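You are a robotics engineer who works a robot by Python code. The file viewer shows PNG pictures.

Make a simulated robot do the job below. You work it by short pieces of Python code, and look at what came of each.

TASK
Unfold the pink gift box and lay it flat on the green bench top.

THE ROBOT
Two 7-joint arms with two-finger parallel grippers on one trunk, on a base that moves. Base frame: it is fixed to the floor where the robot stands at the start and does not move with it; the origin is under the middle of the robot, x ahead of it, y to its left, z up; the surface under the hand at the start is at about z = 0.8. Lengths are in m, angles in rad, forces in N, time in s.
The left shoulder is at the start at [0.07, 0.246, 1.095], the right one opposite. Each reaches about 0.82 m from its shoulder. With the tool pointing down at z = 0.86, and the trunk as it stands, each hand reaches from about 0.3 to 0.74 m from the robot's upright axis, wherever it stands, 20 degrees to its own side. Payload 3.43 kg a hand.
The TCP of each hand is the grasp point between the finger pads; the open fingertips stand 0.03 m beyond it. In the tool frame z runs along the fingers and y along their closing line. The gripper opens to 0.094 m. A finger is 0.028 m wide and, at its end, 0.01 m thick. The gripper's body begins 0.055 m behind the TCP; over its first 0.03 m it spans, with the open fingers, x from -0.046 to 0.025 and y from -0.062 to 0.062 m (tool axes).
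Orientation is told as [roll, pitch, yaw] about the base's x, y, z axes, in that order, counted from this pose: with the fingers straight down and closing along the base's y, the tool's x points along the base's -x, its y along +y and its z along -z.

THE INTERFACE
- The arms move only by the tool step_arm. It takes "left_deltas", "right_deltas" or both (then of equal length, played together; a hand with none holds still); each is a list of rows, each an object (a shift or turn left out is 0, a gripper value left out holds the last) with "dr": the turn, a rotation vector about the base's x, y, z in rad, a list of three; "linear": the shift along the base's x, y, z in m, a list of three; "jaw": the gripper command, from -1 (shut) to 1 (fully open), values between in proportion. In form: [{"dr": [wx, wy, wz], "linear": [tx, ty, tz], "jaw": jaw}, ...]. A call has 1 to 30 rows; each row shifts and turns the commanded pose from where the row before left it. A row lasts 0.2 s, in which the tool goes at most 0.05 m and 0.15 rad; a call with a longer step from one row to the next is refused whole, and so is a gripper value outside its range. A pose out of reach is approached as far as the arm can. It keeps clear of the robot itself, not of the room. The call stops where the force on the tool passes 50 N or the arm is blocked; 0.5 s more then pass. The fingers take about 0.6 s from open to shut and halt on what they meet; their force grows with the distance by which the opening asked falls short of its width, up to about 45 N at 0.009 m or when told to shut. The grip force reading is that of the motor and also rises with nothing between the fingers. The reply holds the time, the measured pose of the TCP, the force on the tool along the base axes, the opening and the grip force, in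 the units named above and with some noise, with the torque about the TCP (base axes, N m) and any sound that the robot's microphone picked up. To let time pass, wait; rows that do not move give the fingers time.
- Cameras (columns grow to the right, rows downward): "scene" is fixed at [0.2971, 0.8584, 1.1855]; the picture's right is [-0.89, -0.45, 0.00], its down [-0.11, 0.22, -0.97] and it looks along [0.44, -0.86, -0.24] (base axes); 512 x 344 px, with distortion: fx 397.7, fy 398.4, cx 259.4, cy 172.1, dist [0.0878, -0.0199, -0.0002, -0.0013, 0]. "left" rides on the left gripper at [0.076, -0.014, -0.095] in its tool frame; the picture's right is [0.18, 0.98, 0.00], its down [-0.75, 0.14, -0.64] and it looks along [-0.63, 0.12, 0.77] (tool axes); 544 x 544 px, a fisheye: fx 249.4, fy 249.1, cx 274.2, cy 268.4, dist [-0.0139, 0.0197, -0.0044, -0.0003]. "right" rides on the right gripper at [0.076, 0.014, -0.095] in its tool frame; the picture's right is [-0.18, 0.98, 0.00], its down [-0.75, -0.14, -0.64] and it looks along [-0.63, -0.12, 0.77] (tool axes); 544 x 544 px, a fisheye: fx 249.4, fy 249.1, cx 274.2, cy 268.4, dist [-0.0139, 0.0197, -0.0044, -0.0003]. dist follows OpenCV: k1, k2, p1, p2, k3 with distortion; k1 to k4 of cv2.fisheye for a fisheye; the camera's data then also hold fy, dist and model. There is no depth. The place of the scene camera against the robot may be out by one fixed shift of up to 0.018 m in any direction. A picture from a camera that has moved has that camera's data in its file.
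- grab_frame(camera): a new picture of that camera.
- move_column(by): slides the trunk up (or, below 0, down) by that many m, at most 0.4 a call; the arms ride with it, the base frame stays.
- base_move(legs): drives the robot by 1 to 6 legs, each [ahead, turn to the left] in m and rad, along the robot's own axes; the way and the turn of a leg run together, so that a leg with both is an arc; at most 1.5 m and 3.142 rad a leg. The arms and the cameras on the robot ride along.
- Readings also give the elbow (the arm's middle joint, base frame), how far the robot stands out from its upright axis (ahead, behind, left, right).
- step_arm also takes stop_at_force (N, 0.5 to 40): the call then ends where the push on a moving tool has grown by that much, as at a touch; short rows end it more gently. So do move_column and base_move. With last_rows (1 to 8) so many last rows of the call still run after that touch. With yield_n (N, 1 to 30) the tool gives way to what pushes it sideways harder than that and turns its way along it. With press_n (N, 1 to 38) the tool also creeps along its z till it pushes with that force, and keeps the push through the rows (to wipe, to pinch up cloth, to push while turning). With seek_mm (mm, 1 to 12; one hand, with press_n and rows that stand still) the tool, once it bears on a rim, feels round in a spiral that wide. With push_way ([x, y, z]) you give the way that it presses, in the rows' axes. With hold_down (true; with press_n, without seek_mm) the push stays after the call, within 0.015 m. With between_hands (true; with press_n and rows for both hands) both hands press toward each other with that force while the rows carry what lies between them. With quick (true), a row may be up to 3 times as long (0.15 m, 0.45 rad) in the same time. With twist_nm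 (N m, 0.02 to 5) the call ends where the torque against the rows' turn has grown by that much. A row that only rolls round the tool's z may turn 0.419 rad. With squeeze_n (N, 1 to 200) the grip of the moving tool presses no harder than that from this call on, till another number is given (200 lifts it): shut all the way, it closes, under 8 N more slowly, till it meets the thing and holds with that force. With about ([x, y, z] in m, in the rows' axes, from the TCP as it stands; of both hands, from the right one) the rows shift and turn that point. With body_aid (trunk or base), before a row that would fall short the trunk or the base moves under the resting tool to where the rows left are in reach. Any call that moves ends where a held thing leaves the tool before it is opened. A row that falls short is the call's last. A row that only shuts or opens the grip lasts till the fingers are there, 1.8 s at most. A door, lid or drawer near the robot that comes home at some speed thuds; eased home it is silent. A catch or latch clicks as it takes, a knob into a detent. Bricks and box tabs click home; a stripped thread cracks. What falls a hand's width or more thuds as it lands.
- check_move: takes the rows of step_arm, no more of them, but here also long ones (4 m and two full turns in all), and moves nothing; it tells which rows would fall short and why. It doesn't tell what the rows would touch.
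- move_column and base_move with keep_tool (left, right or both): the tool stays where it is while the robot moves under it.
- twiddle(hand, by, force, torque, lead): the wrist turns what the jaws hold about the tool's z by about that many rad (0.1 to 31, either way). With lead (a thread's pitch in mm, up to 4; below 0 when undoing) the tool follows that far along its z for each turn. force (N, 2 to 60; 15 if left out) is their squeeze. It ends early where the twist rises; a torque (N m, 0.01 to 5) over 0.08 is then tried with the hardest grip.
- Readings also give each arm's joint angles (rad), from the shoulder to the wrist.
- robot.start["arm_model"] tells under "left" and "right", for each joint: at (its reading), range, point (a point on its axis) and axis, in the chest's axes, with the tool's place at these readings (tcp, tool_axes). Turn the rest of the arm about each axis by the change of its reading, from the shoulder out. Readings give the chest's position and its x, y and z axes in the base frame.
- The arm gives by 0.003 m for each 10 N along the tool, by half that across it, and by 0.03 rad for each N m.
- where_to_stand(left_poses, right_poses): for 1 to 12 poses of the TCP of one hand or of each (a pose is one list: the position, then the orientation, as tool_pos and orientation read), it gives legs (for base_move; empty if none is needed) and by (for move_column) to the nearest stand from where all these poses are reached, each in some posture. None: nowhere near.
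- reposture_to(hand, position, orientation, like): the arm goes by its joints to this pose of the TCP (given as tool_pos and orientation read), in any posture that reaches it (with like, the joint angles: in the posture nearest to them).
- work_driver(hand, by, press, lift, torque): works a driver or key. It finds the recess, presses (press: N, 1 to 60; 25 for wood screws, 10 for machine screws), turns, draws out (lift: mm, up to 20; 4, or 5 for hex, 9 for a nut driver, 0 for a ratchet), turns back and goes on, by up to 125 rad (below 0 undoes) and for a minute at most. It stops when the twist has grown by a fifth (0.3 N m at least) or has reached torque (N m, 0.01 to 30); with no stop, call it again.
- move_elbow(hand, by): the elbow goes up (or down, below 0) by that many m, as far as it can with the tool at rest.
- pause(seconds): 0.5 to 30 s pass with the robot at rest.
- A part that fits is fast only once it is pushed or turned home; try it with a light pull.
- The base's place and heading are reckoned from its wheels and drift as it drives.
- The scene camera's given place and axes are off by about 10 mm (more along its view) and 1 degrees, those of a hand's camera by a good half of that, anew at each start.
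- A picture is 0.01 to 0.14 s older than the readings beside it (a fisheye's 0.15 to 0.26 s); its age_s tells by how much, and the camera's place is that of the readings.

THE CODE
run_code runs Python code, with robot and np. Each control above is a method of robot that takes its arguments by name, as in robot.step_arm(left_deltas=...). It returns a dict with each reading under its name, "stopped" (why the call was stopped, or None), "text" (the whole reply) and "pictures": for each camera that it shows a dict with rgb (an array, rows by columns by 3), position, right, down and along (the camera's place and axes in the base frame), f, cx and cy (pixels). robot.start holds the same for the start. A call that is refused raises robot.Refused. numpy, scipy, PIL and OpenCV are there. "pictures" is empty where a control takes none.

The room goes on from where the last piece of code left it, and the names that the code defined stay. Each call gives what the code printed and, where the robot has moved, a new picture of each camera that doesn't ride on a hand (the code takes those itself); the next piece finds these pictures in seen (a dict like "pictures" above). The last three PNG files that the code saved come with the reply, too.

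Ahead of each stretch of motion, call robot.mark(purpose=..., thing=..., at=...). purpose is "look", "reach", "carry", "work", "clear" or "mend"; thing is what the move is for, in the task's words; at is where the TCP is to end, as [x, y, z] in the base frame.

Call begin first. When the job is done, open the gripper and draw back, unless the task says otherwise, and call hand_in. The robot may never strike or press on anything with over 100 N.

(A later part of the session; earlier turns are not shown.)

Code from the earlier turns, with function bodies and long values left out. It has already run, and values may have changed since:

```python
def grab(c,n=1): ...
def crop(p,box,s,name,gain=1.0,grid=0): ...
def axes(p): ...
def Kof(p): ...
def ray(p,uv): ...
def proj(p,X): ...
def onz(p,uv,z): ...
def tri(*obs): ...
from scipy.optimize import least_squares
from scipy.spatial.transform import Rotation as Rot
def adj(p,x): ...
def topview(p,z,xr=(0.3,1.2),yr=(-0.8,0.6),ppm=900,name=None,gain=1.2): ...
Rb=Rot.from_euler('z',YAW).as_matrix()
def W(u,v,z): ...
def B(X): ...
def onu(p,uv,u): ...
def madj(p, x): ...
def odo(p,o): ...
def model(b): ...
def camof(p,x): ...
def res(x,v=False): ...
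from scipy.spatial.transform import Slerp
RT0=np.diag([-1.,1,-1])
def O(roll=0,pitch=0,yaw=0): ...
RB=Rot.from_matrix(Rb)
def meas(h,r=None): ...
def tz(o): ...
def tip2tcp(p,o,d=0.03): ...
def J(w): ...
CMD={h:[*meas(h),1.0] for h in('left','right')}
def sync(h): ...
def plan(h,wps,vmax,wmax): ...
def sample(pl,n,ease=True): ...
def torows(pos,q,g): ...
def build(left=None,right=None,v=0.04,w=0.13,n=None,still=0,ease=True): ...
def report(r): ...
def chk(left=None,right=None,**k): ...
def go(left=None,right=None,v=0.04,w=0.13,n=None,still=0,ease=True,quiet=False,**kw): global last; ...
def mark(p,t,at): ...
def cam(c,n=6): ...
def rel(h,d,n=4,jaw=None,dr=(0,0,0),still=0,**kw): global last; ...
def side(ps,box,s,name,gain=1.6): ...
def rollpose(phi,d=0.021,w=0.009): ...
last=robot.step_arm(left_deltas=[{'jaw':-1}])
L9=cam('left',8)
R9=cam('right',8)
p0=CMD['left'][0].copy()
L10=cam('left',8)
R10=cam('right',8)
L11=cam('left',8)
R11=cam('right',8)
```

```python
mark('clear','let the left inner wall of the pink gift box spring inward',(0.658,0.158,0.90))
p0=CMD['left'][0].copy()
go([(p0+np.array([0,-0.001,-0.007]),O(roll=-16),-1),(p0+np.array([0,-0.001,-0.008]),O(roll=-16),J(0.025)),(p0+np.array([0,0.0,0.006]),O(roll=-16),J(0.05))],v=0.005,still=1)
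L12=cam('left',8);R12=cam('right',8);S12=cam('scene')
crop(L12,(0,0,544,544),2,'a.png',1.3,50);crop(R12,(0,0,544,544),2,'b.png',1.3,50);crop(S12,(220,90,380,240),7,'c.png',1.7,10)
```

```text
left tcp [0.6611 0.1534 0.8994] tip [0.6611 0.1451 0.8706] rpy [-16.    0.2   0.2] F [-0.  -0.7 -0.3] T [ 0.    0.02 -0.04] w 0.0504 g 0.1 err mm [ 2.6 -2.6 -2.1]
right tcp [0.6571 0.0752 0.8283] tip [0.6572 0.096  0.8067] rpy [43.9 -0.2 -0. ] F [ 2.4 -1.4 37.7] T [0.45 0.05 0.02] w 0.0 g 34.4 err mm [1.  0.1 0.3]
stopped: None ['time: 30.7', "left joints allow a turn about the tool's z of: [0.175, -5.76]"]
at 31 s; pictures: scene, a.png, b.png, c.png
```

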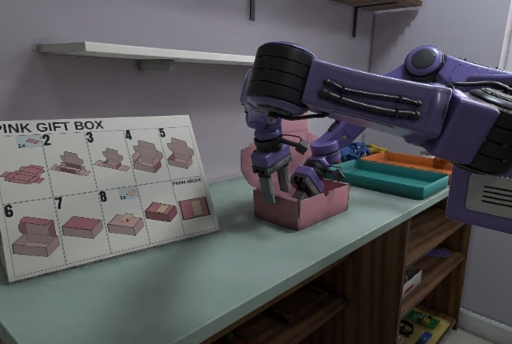

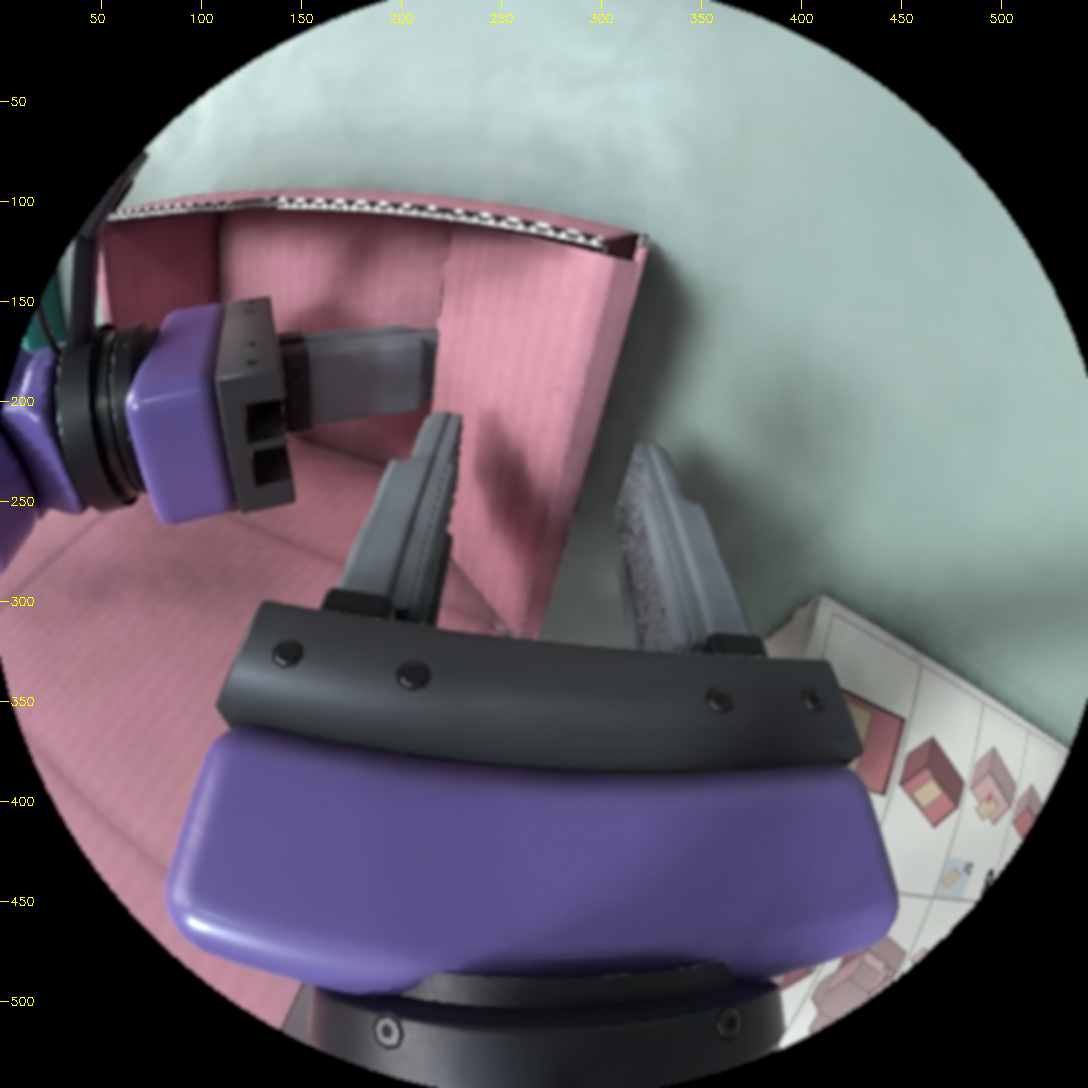

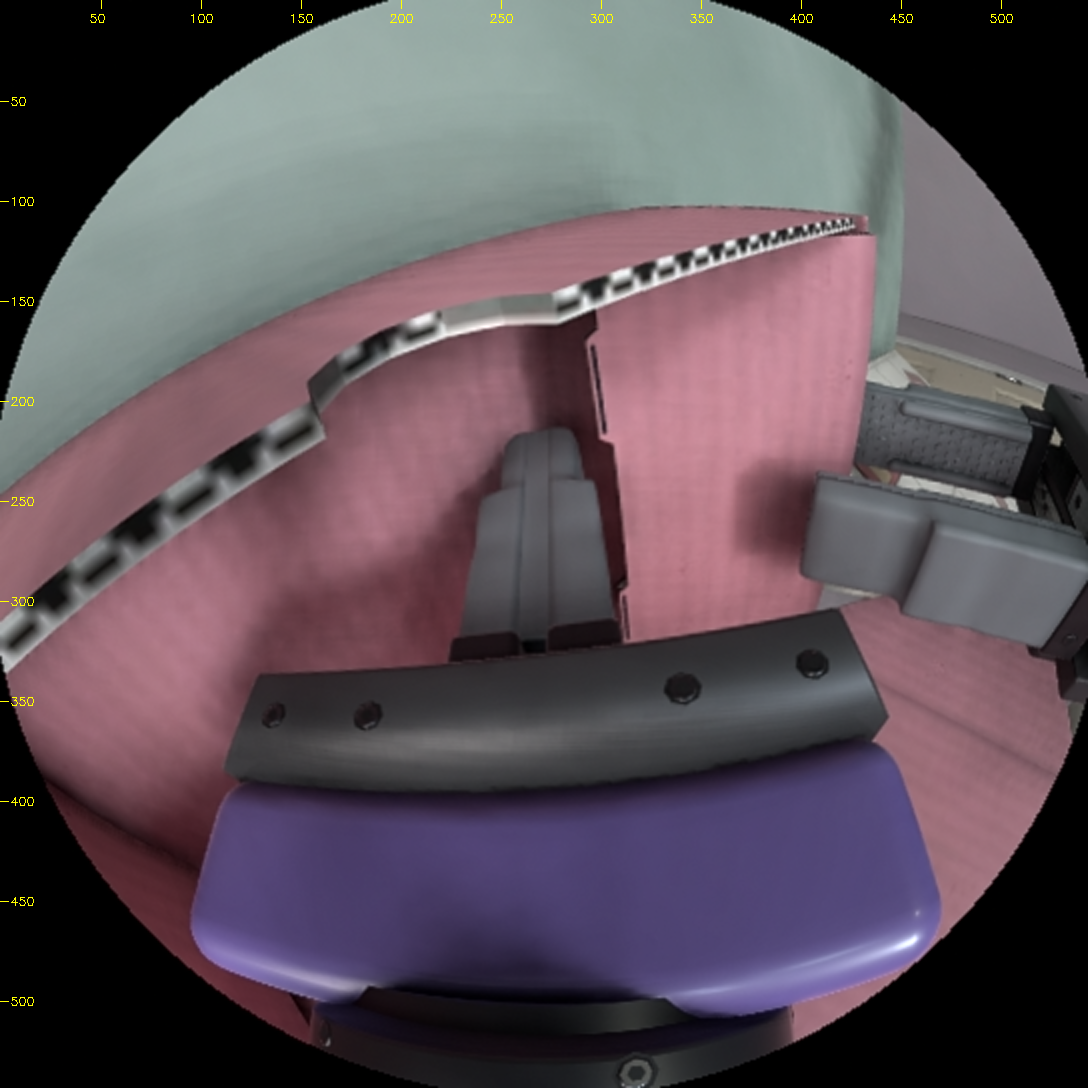

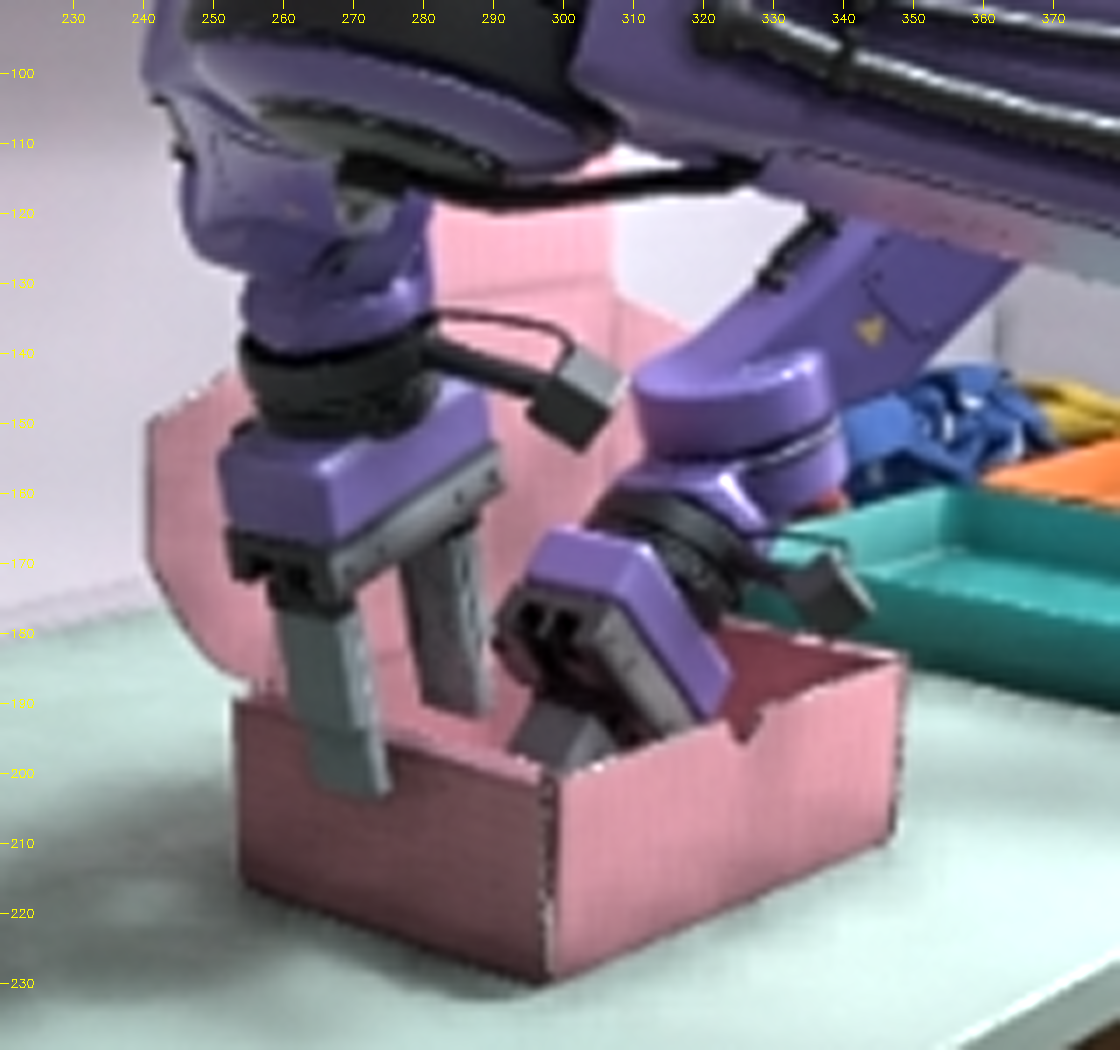

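```python
L12=cam('left',16);R12=cam('right',16)
crop(L12,(195,100,335,260),7,'a.png',1.4,10);crop(R12,(270,100,450,330),5,'b.png',1.4,10)
```

```text
at 31 s; pictures: a.png, b.png
```

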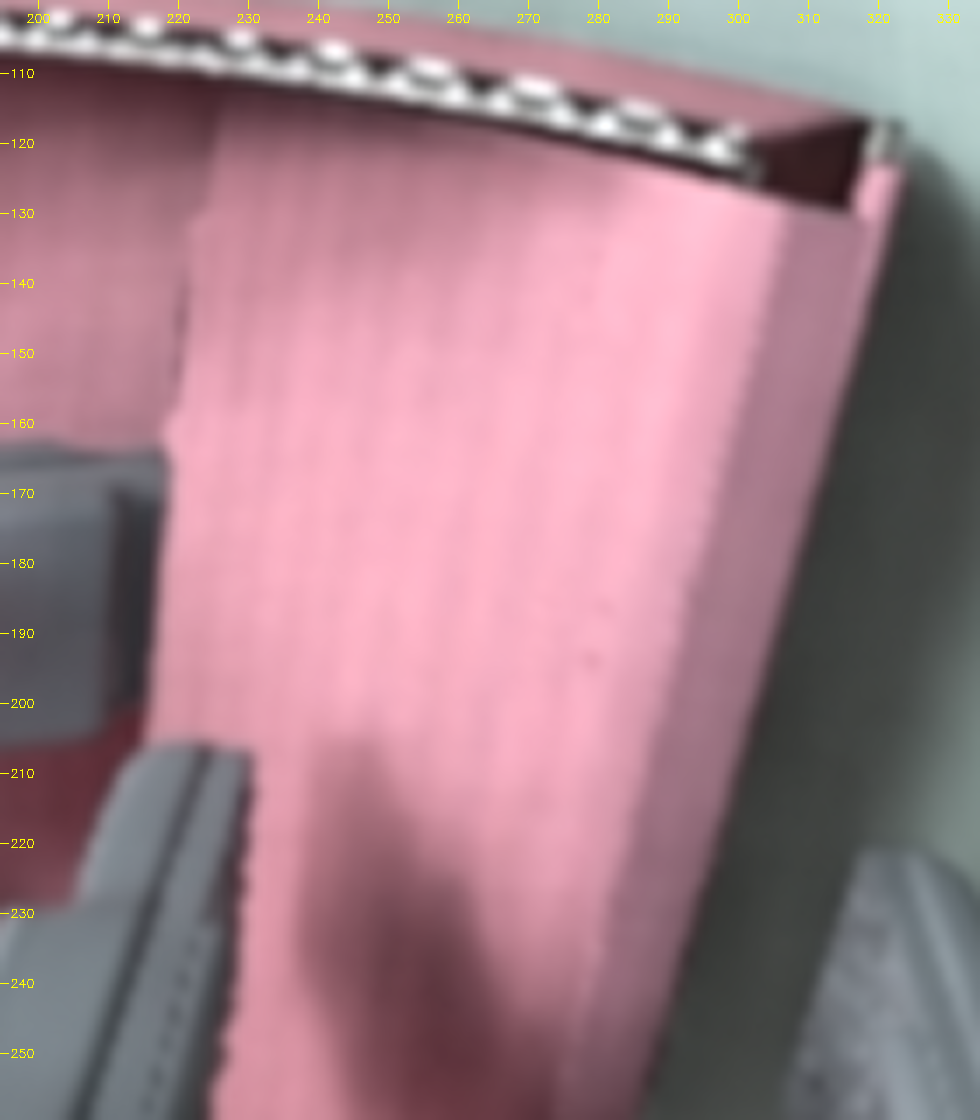

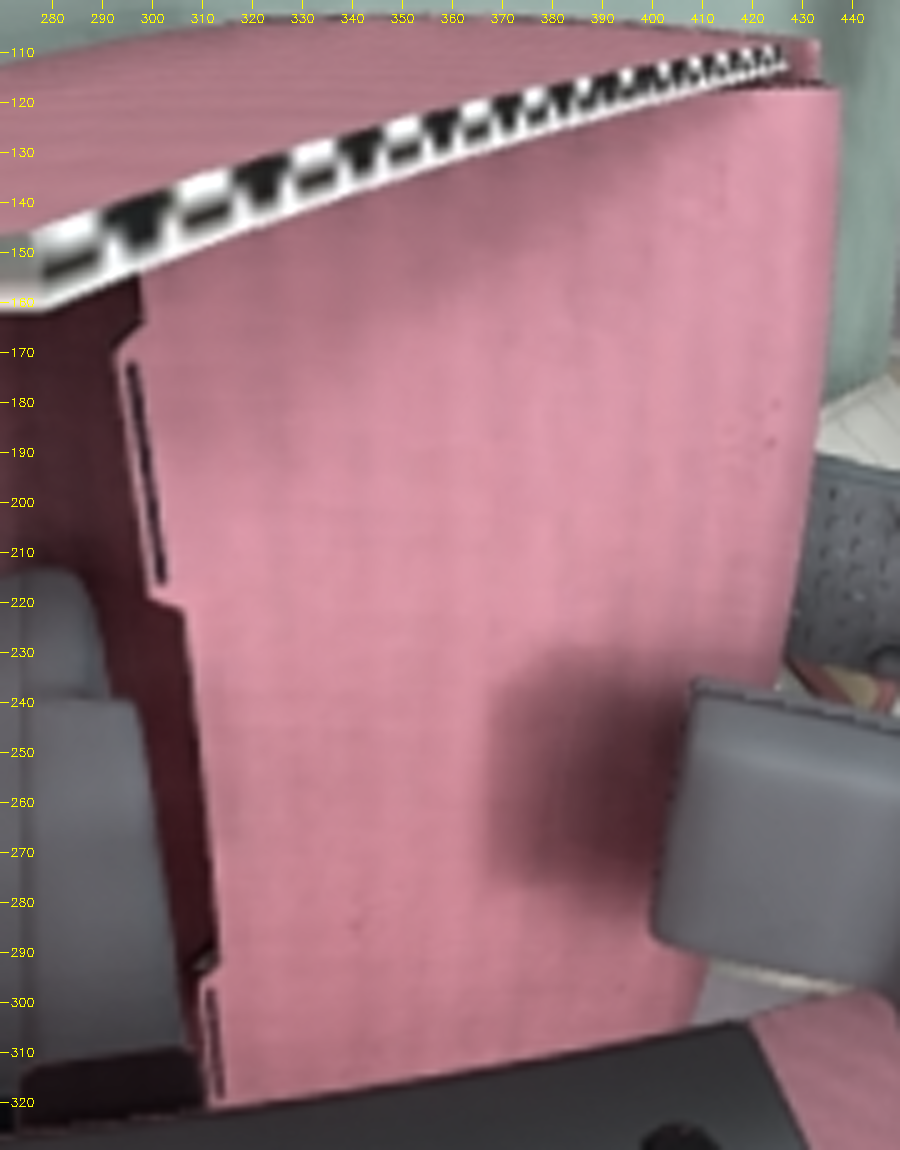

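```python
for k,o in {'tab root front':[(L12,(224.5,128.5)),(R12,(298.5,164))],'tab tip front':[(L12,(222,131)),(R12,(292.5,169))],'fold':[(L12,(306.5,129.5)),(R12,(437,117.5))],'outer top':[(L12,(323.5,123.5)),(R12,(433.5,108))],'spot':[(L12,(279,194)),(R12,(423.5,188))]}.items():
    X,e=tri(*o);print(k,B(X),e)
print('edge',B(onu(R12,(307,223),0.637)),B(onu(L12,(218.5,168),0.637)))
print(last['text'])
```

```text
tab root front [0.6126 0.0911 0.8378] [array([-0.,  0.]), array([-0., -0.])]
tab tip front [0.6146 0.0888 0.8362] [array([ 0.2, -0.4]), array([0.2, 0.8])]
fold [0.5971 0.1511 0.8793] [array([ 0.3, -1. ]), array([0.1, 1. ])]
outer top [0.5927 0.1576 0.876 ] [array([ 0.2, -0.5]), array([0. , 0.5])]
spot [0.6343 0.1445 0.876 ] [array([ 0.4, -0.6]), array([0.1, 0.7])]
edge [0.5903 0.2542 0.8431] [0.5873 0.265  0.8525]
time: 30.7
left_tool_pos: [0.678, -0.0304, 0.8994]
left_orientation: [-0.28, 0.003, -0.27]
left_ft_force: [-0.2, -0.7, -0.3]
left_ft_torque: [0.01, 0.02, -0.04]
left_width: 0.0504
left_grasp_force: 0.1
left_joint angles: [1.897, 0.707, 1.114, 1.662, 1.642, 1.309, -2.716]
left_elbow: [0.5325, 0.3027, 1.1629]
right_tool_pos: [0.6531, -0.1046, 0.8283]
right_orientation: [0.766, -0.004, -0.273]
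right_ft_force: [1.9, -2.0, 37.7]
right_still pressing with: 38
right_ft_torque: [0.45, -0.07, 0.02]
right_width: 0.0
right_grasp_force: 34.4
right_joint angles: [1.998, 0.04, 0.536, 1.466, 0.684, -0.588, -0.136]
right_elbow: [0.4011, -0.3431, 1.1927]
left joints allow a turn about the tool's z of: [0.175, -5.76]
trunk travel left (down, up): [-0.675, 0.165]
robot x, y, heading: [0.1333, -0.0222, -0.263]
stands out: [0.583, 0.272, 0.491, 0.313]
chest position: [0.13, -0.016, 1.0942]
chest axes: [[0.9646, -0.2638, 0.0035], [0.2638, 0.9646, 0.0007], [-0.0036, 0.0003, 1.0]]
at 31 s; pictures: none, as the robot has not moved
```

```python
def tp(u,v,z,roll=0,jaw=None,pitch=0,yaw=0):
    o=O(roll,pitch,yaw); return (tip2tcp((u,v,z),o),o,jaw)
Lw=[tp(0.655,0.172,0.895,-30,J(0.03)),tp(0.649,0.186,0.868,-50,-1),tp(0.648,0.1635,0.853,-62,-1)]
chk(Lw,None,v=0.02,w=0.12)
def rollpath(H1,sg,u,es,R=0.072,r=0.006):
    """fingertip path that swings the inner wall about its fold; sg=+1 left wall, -1 right wall; es: (elevation, lean, s or contact radius, interference)"""
    out=[]
    for e,rho,s,dl in es:
        ee=np.radians(e);er=np.radians((e+90)/2);p=np.radians(rho)
        H2=np.array([0,H1[1]])+r*np.array([-np.cos(er),np.sin(er)])
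        d=np.array([-np.cos(ee),np.sin(ee)]);nn=np.array([np.sin(ee),np.cos(ee)])
        a=np.array([-np.sin(p),np.cos(p)]);n=np.array([np.cos(p),np.sin(p)])
        if e<90-rho: T=H2+R*d-0.0015*nn-(0.015-dl)*n-s*a
        else: T=H2+s*d-(0.0015-dl)*nn-0.010*n*(1 if n@nn>0 else -1)
        out.append(tp(u,H1[0]+sg*T[0],T[1],sg*rho,-1))
    return out
ES=[(-35,50,0.028,0.0015),(-22,53,0.030,0.002),(-8,54,0.032,0.002),(10,53,0.032,0.001),(30,50,0.03,0),(55,46,0.045,0),(80,43,0.048,0),(105,40,0.05,0),(125,37,0.052,0),(140,35,0.052,0)]
Rw=rollpath((0.1555,0.8745),1,0.655,ES)
for w_ in Rw: print(w_[0]+0.03*tz(w_[1]))
sync('right');chk(Lw+[Lw[-1]],Rw,v=0.02)
```

```text
9 left hand would fall short: row 6, 7, 8, 9 (row 6: joint 7 at its end (1 is at the shoulder); short by 0.014 m and 0.122 rad; another posture of the arm reaches the last pose; with body_aid the robot looks for a place from which the rows are in reach)
[0.655  0.1048 0.8064]
[0.655  0.1005 0.8211]
[0.655  0.0981 0.8376]
[0.655  0.0976 0.8597]
[0.655  0.1027 0.8836]
[0.655  0.1197 0.909 ]
[0.655  0.1379 0.9207]
[0.655  0.1601 0.9227]
[0.655  0.1779 0.9177]
[0.655  0.1887 0.9088]
12 left hand would fall short: row 7, 8, 9, 10, 11 (row 7: joint 7 at its end (1 is at the shoulder); short by 0.009 m and 0.07 rad; another posture of the arm reaches the last pose; with body_aid the robot looks for a place from which the rows are in reach)
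at 31 s; pictures: scene
```

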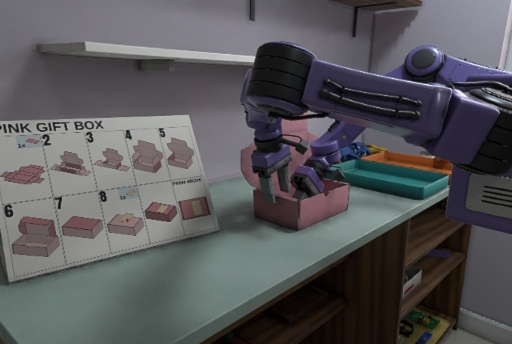

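```python
AM=robot.start['arm_model']
def fk(h,q,r=None,links=False):
    r=r or last;m=AM[h];R=np.eye(3);t=np.zeros(3);pts_=[]
    for i in range(7):
        a=np.array(m['axis'][i]);a=a/np.linalg.norm(a);p=np.array(m['point'][i])
        pts_.append(R@p+t)
        Ri=Rot.from_rotvec(a*(q[i]-m['at'][i])).as_matrix()
        t=t+R@(p-Ri@p);R=R@Ri
    C=np.array(r['chest axes']).T;c=np.array(r['chest position'])
    pos=B(C@(R@np.array(m['tcp'])+t)+c);Rt=Rb.T@C@R@np.array(m['tool_axes']).T
    o=Rot.from_matrix(Rt@RT0)
    if links: return [B(C@x+c) for x in pts_]
    return pos,o
for h in('left','right'):
    p,o=fk(h,last[h+'_joint angles']);print(p,o.as_euler('xyz',degrees=True),meas(h)[0])
def ik(h,p,o,q0,reg=0.0):
    rg=np.array(AM[h]['range']);q0=np.clip(q0,rg[:,0]+0.021,rg[:,1]-0.021)
    def f(q):
        a,b=fk(h,q);return np.r_[(a-p)*10,(b*o.inv()).as_rotvec(),0.003*(q-q0)]
    s=least_squares(f,q0,bounds=(rg[:,0]+0.02,rg[:,1]-0.02));return s.x,np.linalg.norm(s.fun[:6])
ql=np.array(last['left_joint angles'])
p,o,_=Lw[-1]
rng=np.random.default_rng(0)
sol=[]
for i in range(40):
    q,e=ik('left',p,o,ql+rng.normal(0,0.7,7) if i<20 else np.array([2,0.1,-0.5,1.5,-0.7,0.6,0.1])+rng.normal(0,0.5,7))
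    if e<0.01: sol.append(q)
for q in sorted(sol,key=lambda q:(q[6]>-1.5,q[2])): print(np.round(q,2),fk('left',q,links=True)[3])
```

```text
[0.6595 0.1544 0.8997] [-16.1145   0.0544   0.0913] [0.6611 0.1534 0.8994]
[0.6571 0.0771 0.8275] [43.7579 -0.2049  0.1258] [0.6571 0.0752 0.8283]
[ 1.93 -0.38 -0.65  1.59 -2.18  2.2   1.3 ] [0.4641 0.1768 1.171 ]
[ 2.   -0.28 -0.53  1.59 -2.2   2.04  1.38] [0.465  0.2013 1.1903]
[ 2.01 -0.27 -0.51  1.59 -2.21  2.02  1.39] [0.465  0.2054 1.1929]
[ 2.01 -0.27 -0.51  1.59 -2.21  2.02  1.39] [0.465  0.2055 1.193 ]
[ 2.05 -0.2  -0.44  1.59 -2.23  1.92  1.44] [0.4646 0.2219 1.2025]
[ 2.06 -0.16 -0.4   1.59 -2.25  1.87  1.47] [0.4641 0.2318 1.2073]
[ 2.07 -0.15 -0.39  1.59 -2.25  1.86  1.47] [0.4639 0.2349 1.2087]
[ 2.08 -0.12 -0.35  1.59 -2.27  1.81  1.5 ] [0.4631 0.2444 1.2125]
[ 2.09 -0.09 -0.33  1.59 -2.28  1.78  1.52] [0.4625 0.2515 1.2151]
[ 2.1  -0.06 -0.3   1.59 -2.3   1.74  1.54] [0.4616 0.2597 1.2177]
[ 2.11 -0.02 -0.26  1.59 -2.32  1.69  1.57] [0.4603 0.271  1.2207]
[ 2.12 -0.   -0.25  1.59 -2.33  1.67  1.58] [0.4598 0.2746 1.2215]
[ 2.13  0.04 -0.21  1.59 -2.35  1.62  1.61] [0.4581 0.2863 1.2237]
[ 2.14  0.08 -0.17  1.59 -2.38  1.58  1.64] [0.4563 0.2972 1.2251]
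[ 2.15  0.19 -0.08  1.59 -2.45  1.46  1.73] [0.4509 0.3251 1.2261]
[ 2.15  0.31  0.02  1.59  1.35 -1.35 -0.55] [0.4436 0.356  1.2226]
[ 2.    0.78  0.53  1.59  0.54 -1.04 -0.25] [0.4035 0.4613 1.1618]
[ 1.92  0.86  0.67  1.59  0.38 -1.02 -0.15] [0.395  0.4751 1.1433]
[ 1.84  0.92  0.79  1.59  0.25 -1.02 -0.06] [0.3883 0.4841 1.1276]
[ 1.81  0.93  0.84  1.59  0.2  -1.02 -0.03] [0.3858 0.4871 1.1214]
[ 1.64  1.    1.08  1.59  0.01 -1.04  0.1 ] [0.3753 0.4971 1.0941]
at 31 s; pictures: none, as the robot has not moved
```

```python
def handpts(p,o):
    Rt=o.as_matrix()@RT0
    loc=[(0,0,0.03)]+[(x,y,z) for x in(-0.046,0.025) for y in(-0.062,0.062) for z in(-0.055,-0.11)]+[(0.1,0,-0.11)]
    return np.array([p+Rt@np.array(l) for l in loc])
def sim(h,qa,qb,n=8):
    for t in np.linspace(0,1,n+1):
        q=qa+(qb-qa)*t;p,o=fk(h,q);H=handpts(p,o);lk=fk(h,q,links=True)
        print(f'{t:.2f} tip',H[0],'max u',H[:,0].max().round(3),'min v',H[:,1].min().round(3),'min z',H[:,2].min().round(3),'wrist',lk[5])
A=tp(0.54,0.30,0.95,-25);Bp=tp(0.56,0.29,0.93,-55)
qa,e=ik('left',A[0],A[1],ql);print(qa,e)
for q0 in([2.0,0.78,0.53,1.8,0.54,-1.04,-0.25],[2.15,0.31,0.02,1.8,1.35,-1.35,-0.55]):
    qb,e=ik('left',Bp[0],Bp[1],np.array(q0));print(qb,e)
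    sim('left',qa,qb)
```

```text
[ 2.7102  1.4451  0.5533  2.1174  1.5698  1.6137 -2.982 ] 0.07664984395734968
[ 2.3512  1.5086  0.6523  1.8813 -0.1907 -1.429   0.491 ] 2.4601021085715236e-05
0.00 tip [0.5409 0.2987 0.9494] max u 0.587 min v 0.274 min z 0.949 wrist [0.5322 0.3864 1.151 ]
0.12 tip [0.6363 0.3368 0.9527] max u 0.654 min v 0.295 min z 0.953 wrist [0.5383 0.3962 1.1405]
0.25 tip [0.7091 0.3625 0.9912] max u 0.709 min v 0.316 min z 0.991 wrist [0.5436 0.4062 1.1295]
0.38 tip [0.7489 0.3638 1.0444] max u 0.749 min v 0.325 min z 1.012 wrist [0.5483 0.4164 1.118 ]
0.50 tip [0.7532 0.3393 1.0873] max u 0.753 min v 0.32 min z 1.029 wrist [0.5522 0.4268 1.1062]
0.62 tip [0.7269 0.2997 1.0993] max u 0.727 min v 0.3 min z 1.03 wrist [0.5554 0.4374 1.0941]
0.75 tip [0.679  0.2649 1.0711] max u 0.689 min v 0.265 min z 1.009 wrist [0.5578 0.4482 1.0816]
0.88 tip [0.6201 0.2566 1.0083] max u 0.653 min v 0.257 min z 0.968 wrist [0.5593 0.4592 1.069 ]
1.00 tip [0.56 0.29 0.93] max u 0.606 min v 0.29 min z 0.928 wrist [0.56   0.4703 1.0561]
[ 2.5863  0.3396 -0.3958  1.881   1.2341 -1.556  -0.5292] 2.833021502741612e-06
0.00 tip [0.5409 0.2987 0.9494] max u 0.587 min v 0.274 min z 0.949 wrist [0.5322 0.3864 1.151 ]
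0.12 tip [0.6068 0.3126 0.9209] max u 0.638 min v 0.274 min z 0.921 wrist [0.547  0.3764 1.1228]
0.25 tip [0.6616 0.3228 0.9082] max u 0.674 min v 0.277 min z 0.908 wrist [0.5568 0.3736 1.0948]
0.38 tip [0.7004 0.3236 0.9073] max u 0.7 min v 0.28 min z 0.907 wrist [0.5622 0.3783 1.0695]
0.50 tip [0.7184 0.3136 0.9122] max u 0.718 min v 0.281 min z 0.912 wrist [0.5642 0.3897 1.0494]
0.62 tip [0.7123 0.2967 0.9171] max u 0.712 min v 0.282 min z 0.91 wrist [0.5639 0.4067 1.0367]
0.75 tip [0.6812 0.281  0.9194] max u 0.681 min v 0.281 min z 0.907 wrist [0.5625 0.4275 1.0329]
0.88 tip [0.6282 0.2763 0.9214] max u 0.652 min v 0.276 min z 0.911 wrist [0.561  0.4495 1.0393]
1.00 tip [0.56 0.29 0.93] max u 0.606 min v 0.29 min z 0.928 wrist [0.56   0.4702 1.0562]
at 31 s; pictures: none, as the robot has not moved
```

```python
A=tp(0.54,0.27,0.94,-12,-1,yaw=12);Bp=tp(0.55,0.26,0.92,-52)
def track(h,wps,q,n=6):
    P,Q=CMD[h][0],CMD[h][1]
    for w_ in wps:
        for t in np.linspace(0,1,n+1)[1:]:
            q,e=ik(h,P+(w_[0]-P)*t,Slerp([0,1],Rot.concatenate([Q,w_[1]]))(t),q)
        P,Q=w_[0],w_[1]
    return q,e
Lw0=[tp(0.645,0.165,0.905,-16,J(0.035),yaw=3),A]
qa,e=track('left',Lw0,ql);print(qa,e)
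qb,e=ik('left',Bp[0],Bp[1],np.array([2.4,0.4,-0.2,1.9,1.2,-1.45,-0.5]));print(qb,e)
sim('left',qa,qb)
chk(Lw0,None)
```

```text
[ 2.2865  1.3084  0.9959  2.1878  1.3884  1.6702 -2.6244] 1.2526340274969989e-06
[ 2.6328  0.3156 -0.3357  1.9888  1.17   -1.3881 -0.5745] 3.7155526534898575e-06
0.00 tip [0.54 0.27 0.94] max u 0.594 min v 0.223 min z 0.94 wrist [0.5305 0.3148 1.1552]
0.12 tip [0.5977 0.2526 0.914 ] max u 0.634 min v 0.204 min z 0.914 wrist [0.5434 0.2965 1.1226]
0.25 tip [0.6426 0.2341 0.8973] max u 0.661 min v 0.19 min z 0.897 wrist [0.5516 0.2875 1.0903]
0.38 tip [0.6712 0.2165 0.8881] max u 0.674 min v 0.182 min z 0.888 wrist [0.5563 0.2895 1.061 ]
0.50 tip [0.6812 0.203  0.8843] max u 0.681 min v 0.182 min z 0.884 wrist [0.5586 0.3026 1.0375]
0.62 tip [0.6722 0.1974 0.8845] max u 0.672 min v 0.193 min z 0.884 wrist [0.5593 0.326  1.0228]
0.75 tip [0.6453 0.2036 0.8887] max u 0.659 min v 0.204 min z 0.886 wrist [0.5585 0.3576 1.0197]
0.88 tip [0.6033 0.2244 0.8992] max u 0.634 min v 0.224 min z 0.897 wrist [0.5557 0.3947 1.0302]
1.00 tip [0.55 0.26 0.92] max u 0.596 min v 0.26 min z 0.92 wrist [0.55   0.4334 1.0554]
7 every row is in reach
at 31 s; pictures: scene
```

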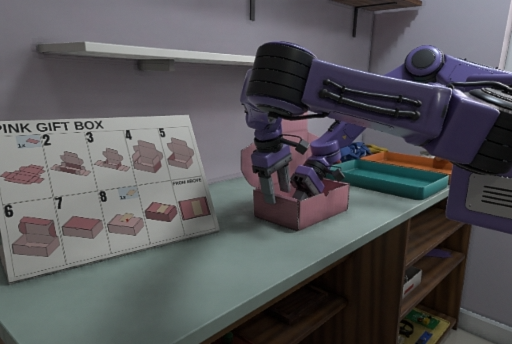

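```python
A=tp(0.535,0.29,0.95,-12,-1,yaw=12);Bp=tp(0.55,0.28,0.93,-52)
mark('reach','outer side of the left wall of the pink gift box',A[0])
go([tp(0.648,0.163,0.908,-16,J(0.04),yaw=3),A],None)
qa=np.array(last['left_joint angles']);print(qa)
qb,e=ik('left',Bp[0],Bp[1],np.array([2.4,0.4,-0.2,1.9,1.2,-1.45,-0.5]));print(qb,e)
sim('left',qa,qb)
```

```text
left tcp [0.5355 0.295  0.9808] tip [0.5369 0.2889 0.9515] rpy [-12.   -0.2  12.1] F [ 0.5 -0.6  0.8] T [ 0.01 -0.01  0.  ] w 0.0 g 34.5 err mm [ 1.8 -1.1  1.5]
right tcp [0.657  0.0752 0.8283] tip [0.6571 0.096  0.8067] rpy [43.9 -0.3 -0. ] F [ 2.5 -0.8 37.6] T [0.52 0.08 0.01] w 0.0 g 34.8 err mm [-0.1 -0.   0. ]
stopped: None ['time: 32.6', "left joints allow a turn about the tool's z of: [0.175, -5.585]"]
[ 2.361  1.367  0.953  2.178  1.368  1.738 -2.705]
[ 2.6512  0.3317 -0.3779  1.9546  1.1544 -1.451  -0.5378] 2.8034550408979446e-06
0.00 tip [0.5375 0.2905 0.95  ] max u 0.591 min v 0.243 min z 0.95 wrist [0.5273 0.3358 1.165 ]
0.12 tip [0.6011 0.2774 0.9236] max u 0.636 min v 0.227 min z 0.924 wrist [0.5433 0.317  1.1322]
0.25 tip [0.6513 0.2618 0.9075] max u 0.667 min v 0.214 min z 0.908 wrist [0.5537 0.3078 1.0992]
0.38 tip [0.6839 0.2451 0.8993] max u 0.684 min v 0.206 min z 0.899 wrist [0.5597 0.3096 1.0691]
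0.50 tip [0.6959 0.2306 0.8963] max u 0.696 min v 0.206 min z 0.896 wrist [0.5625 0.3229 1.045 ]
0.62 tip [0.6864 0.2227 0.8965] max u 0.686 min v 0.215 min z 0.896 wrist [0.5629 0.3465 1.0301]
0.75 tip [0.6565 0.2262 0.9001] max u 0.667 min v 0.226 min z 0.895 wrist [0.5612 0.3784 1.0273]
0.88 tip [0.6095 0.2451 0.9096] max u 0.639 min v 0.245 min z 0.906 wrist [0.5572 0.4154 1.0387]
1.00 tip [0.55 0.28 0.93] max u 0.596 min v 0.28 min z 0.93 wrist [0.55   0.4534 1.0654]
at 33 s; pictures: scene
```

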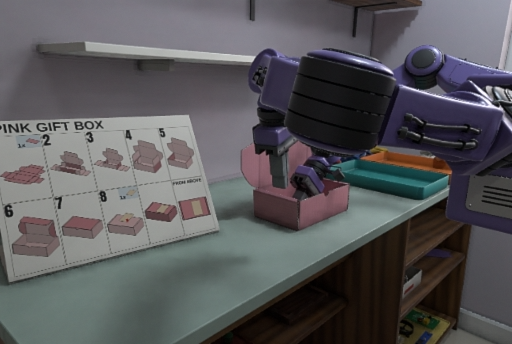

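```python
mark('reach','outer side of the left wall of the pink gift box',Bp[0])
last=robot.reposture_to(hand='left',position=W(*Bp[0]).tolist(),orientation=(RB*Bp[1]).as_euler('xyz').tolist(),like=qb.tolist())
CMD['left'][0],CMD['left'][1]=Bp[0],Bp[1]
report(last);print(last['left_joint angles'],B(last['left_elbow']))
Lw=[tp(0.625,0.21,0.875,-60,-1),tp(0.648,0.1645,0.853,-62,-1)]
chk(Lw,None,v=0.025)
L13=cam('left',6);crop(L13,(0,0,544,544),2,'a.png',1.3,50)
```

```text
left tcp [0.5502 0.3029 0.9491] tip [0.5504 0.2793 0.9307] rpy [-52.1  -0.4   0.2] F [-0.6  0.4  0.1] T [ 0.04 -0.01  0.02] w 0.0 g 34.6 err mm [ 0.2 -0.7  0.6]
right tcp [0.657  0.0752 0.8283] tip [0.6571 0.096  0.8067] rpy [43.9 -0.3 -0. ] F [ 1.8 -1.  36.6] T [0.49 0.02 0.02] w 0.0 g 34.4 err mm [-0.1 -0.   0. ]
stopped: None ['time: 36.6']
[2.658, 0.351, -0.377, 1.957, 1.136, -1.435, -0.543] [0.35  0.379 1.32 ]
9 every row is in reach
at 37 s; pictures: scene, a.png
```

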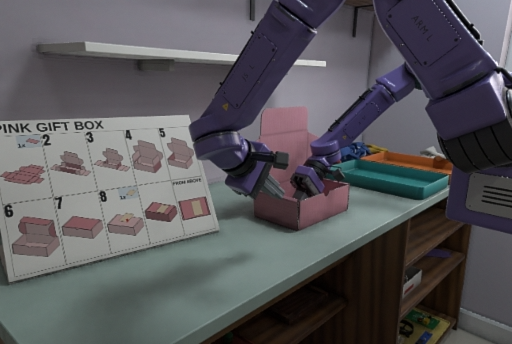

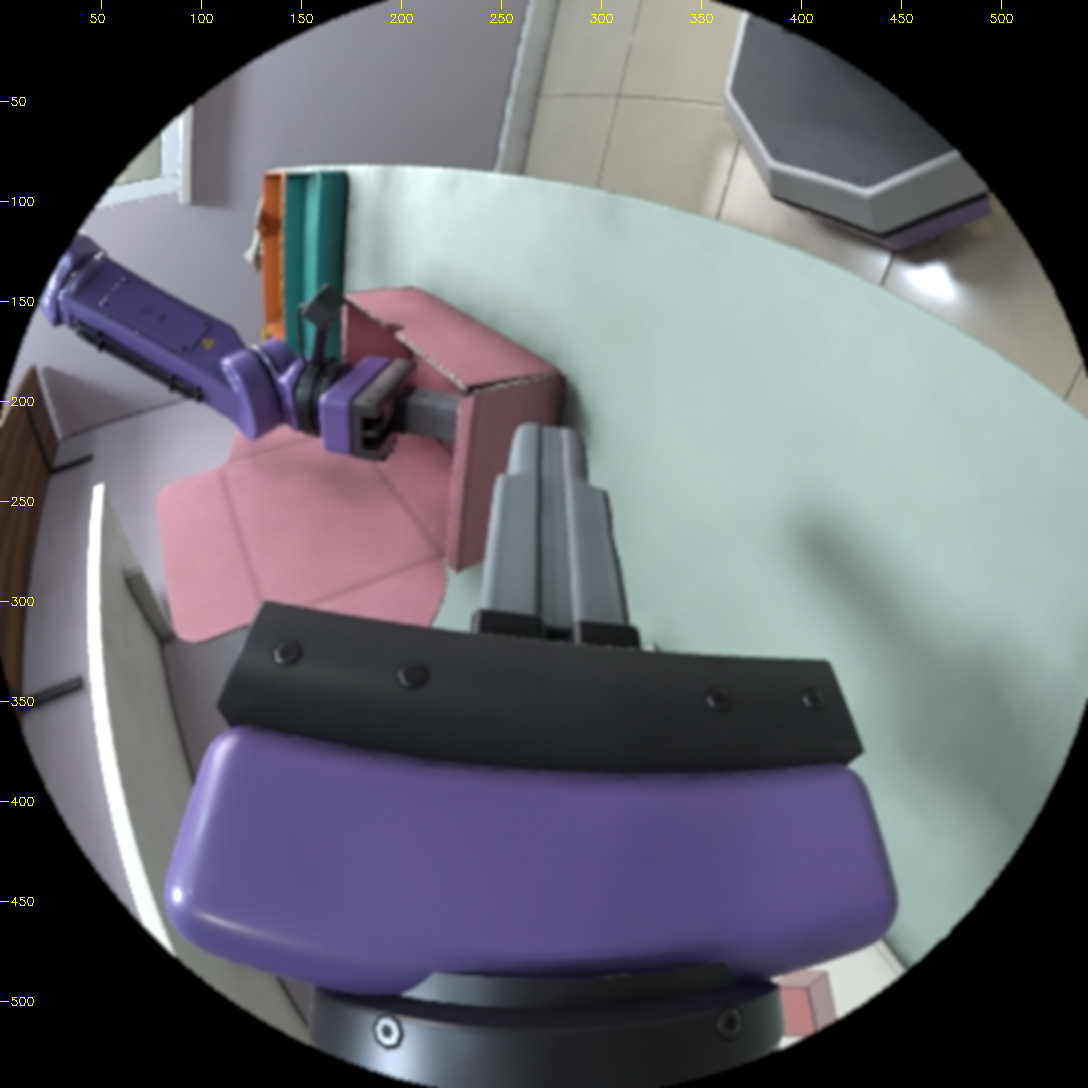

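```python
mark('reach','outer side of the left wall of the pink gift box',tp(0.65,0.163,0.853,-62)[0])
go([tp(0.627,0.208,0.875,-60,-1),tp(0.650,0.163,0.853,-62,-1)],None,v=0.025)
mark('work','swing the left inner wall of the pink gift box up',tp(0.655,0.10,0.81,46)[0])
rel('right',(0,0,0.014),3)
sync('right')
L14=cam('left',6);R14=cam('right',6);crop(L14,(0,0,544,544),2,'a.png',1.3,50);crop(R14,(0,0,544,544),2,'b.png',1.3,50)
```

```text
left tcp [0.6494 0.1891 0.867 ] tip [0.6494 0.1626 0.8529] rpy [-62.1  -0.3  -0. ] F [-1.2  0.4 -1. ] T [ 0.01 -0.01  0.01] w 0.0 g 34.5 err mm [-0.6 -0.3 -0.1]
right tcp [0.657  0.0752 0.8283] tip [0.6572 0.096  0.8067] rpy [43.9 -0.3 -0.1] F [ 1.9 -0.1 37.3] T [ 0.5   0.02 -0.03] w 0.0 g 34.3 err mm [-0.1 -0.   0. ]
stopped: None ['time: 39.0', "left joints allow a turn about the tool's z of: [3.316, -3.491]"]
left tcp [0.6509 0.1895 0.866 ] tip [0.651  0.163  0.8519] rpy [-62.1  -0.1   0.1] F [0.3 0.6 0.5] T [-0.01 -0.01  0.01] w 0.0 g 34.7 err mm [ 0.9 -0.  -1.1]
right tcp [0.6567 0.0757 0.8301] tip [0.6566 0.0962 0.8081] rpy [42.9  0.2 -0. ] F [ 1.3 -1.2  9.5] T [ 0.05 -0.08 -0.1 ] w 0.0 g 35.1 err mm [ -0.5   0.5 -12.2]
stopped: None ['time: 39.8', "right joints allow a turn about the tool's z of: [3.316, -4.014]"]
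at 40 s; pictures: scene, a.png, b.png
```

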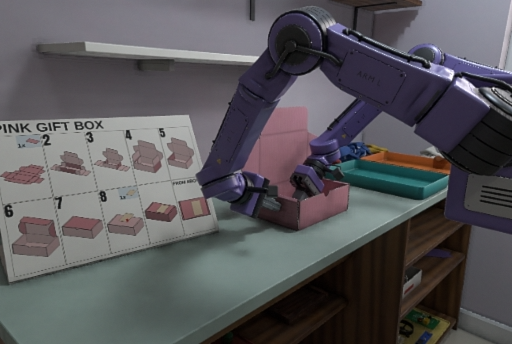

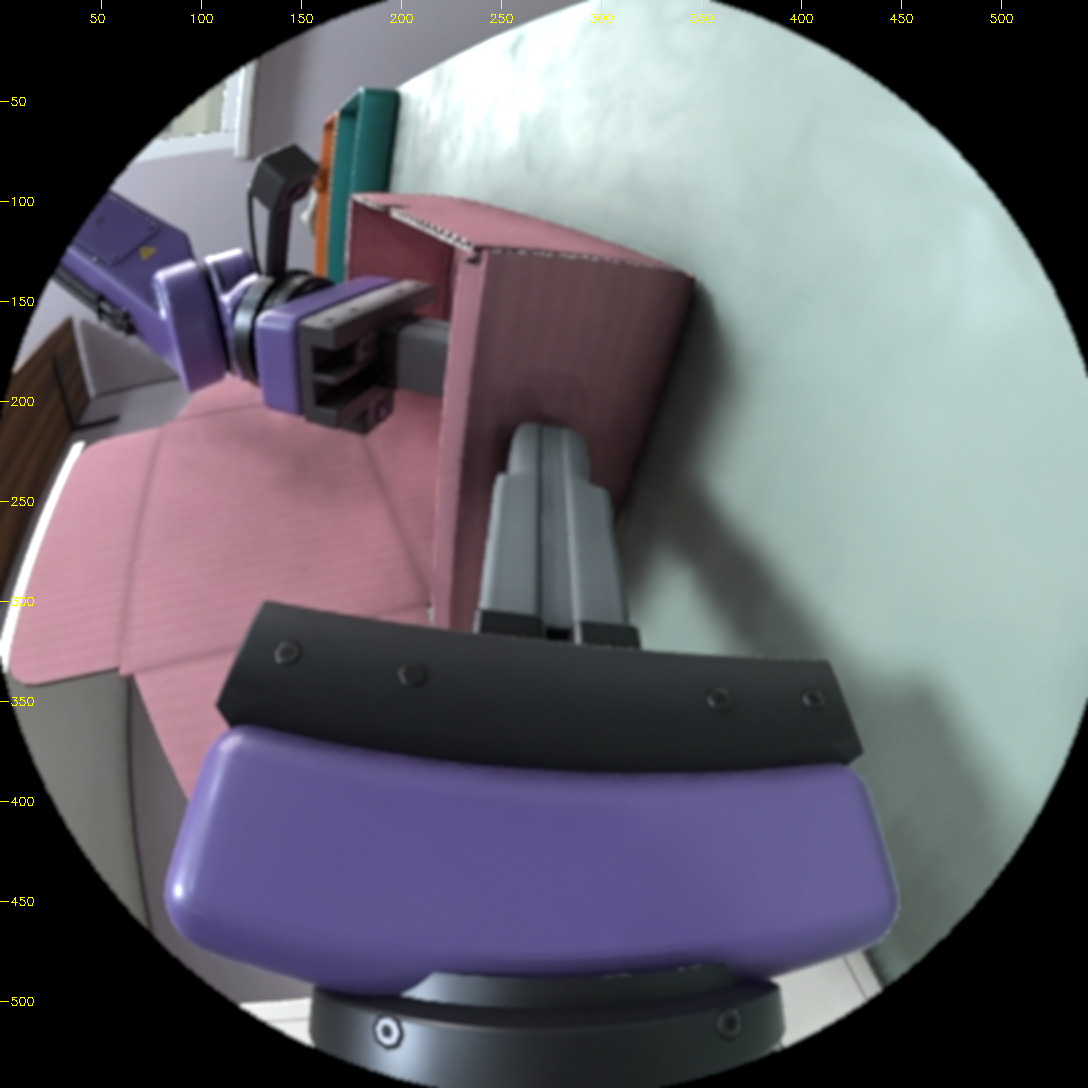

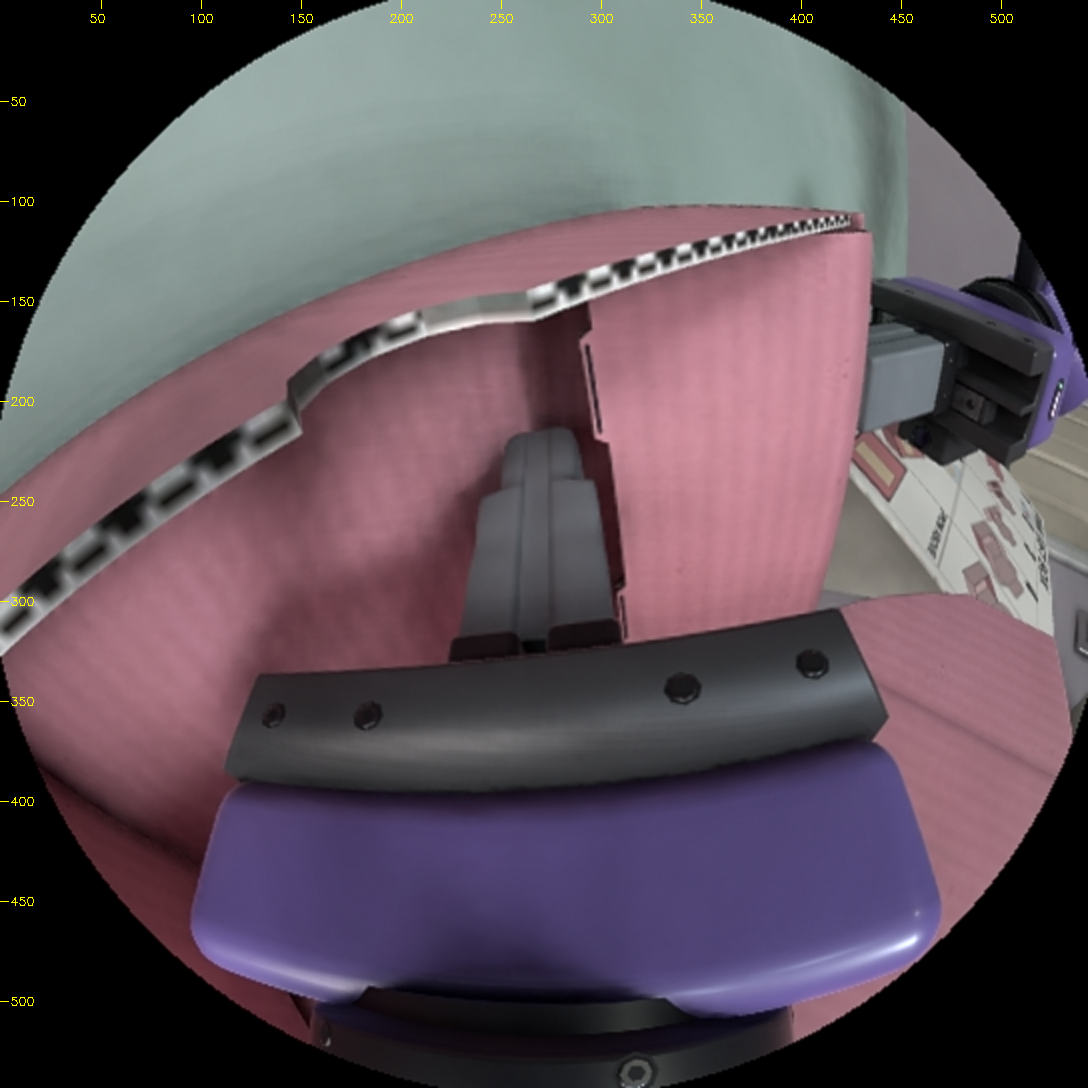

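```python
CMD['right'][0]=CMD['right'][0]+np.array([0,0.001,-0.0035])
ES=[(-27,48,0.028,0.001),(-17,53,0.030,0.002),(-5,54,0.032,0.002),(10,53,0.032,0.001),(30,50,0.03,0)]
Rw=rollpath((0.1555,0.8745),1,0.656,ES)
mark('work','swing the left inner wall of the pink gift box up',Rw[-1][0])
go(None,Rw,v=0.011,w=0.06,still=3)
print([l for l in last['text'].split('\n') if 'mean' in l])
L15=cam('left',6);R15=cam('right',6);crop(L15,(0,0,544,544),2,'a.png',1.3,50);crop(R15,(0,0,544,544),2,'b.png',1.3,50)
```

```text
left tcp [0.6522 0.1906 0.8636] tip [0.6522 0.1641 0.8494] rpy [-61.8  -0.1   0. ] F [ 0.3  0.3 -0.3] T [ 0.03 -0.04  0.03] w 0.0 g 34.9 err mm [ 2.2  1.1 -3.5]
right tcp [0.6562 0.0804 0.9011] tip [0.6559 0.1032 0.8817] rpy [49.6  0.5  0.3] F [ 1.1 -0.9  0.2] T [-0.01  0.02 -0.01] w 0.0 g 34.8 err mm [ 0.2  0.6 -1.8]
stopped: None ['time: 42.5', "right joints allow a turn about the tool's z of: [3.316, -4.189]"]
['left_mean force: [0.24, 0.63, -0.61]', 'right_mean force: [-0.1, -0.68, -0.26]']
at 43 s; pictures: scene, a.png, b.png
```

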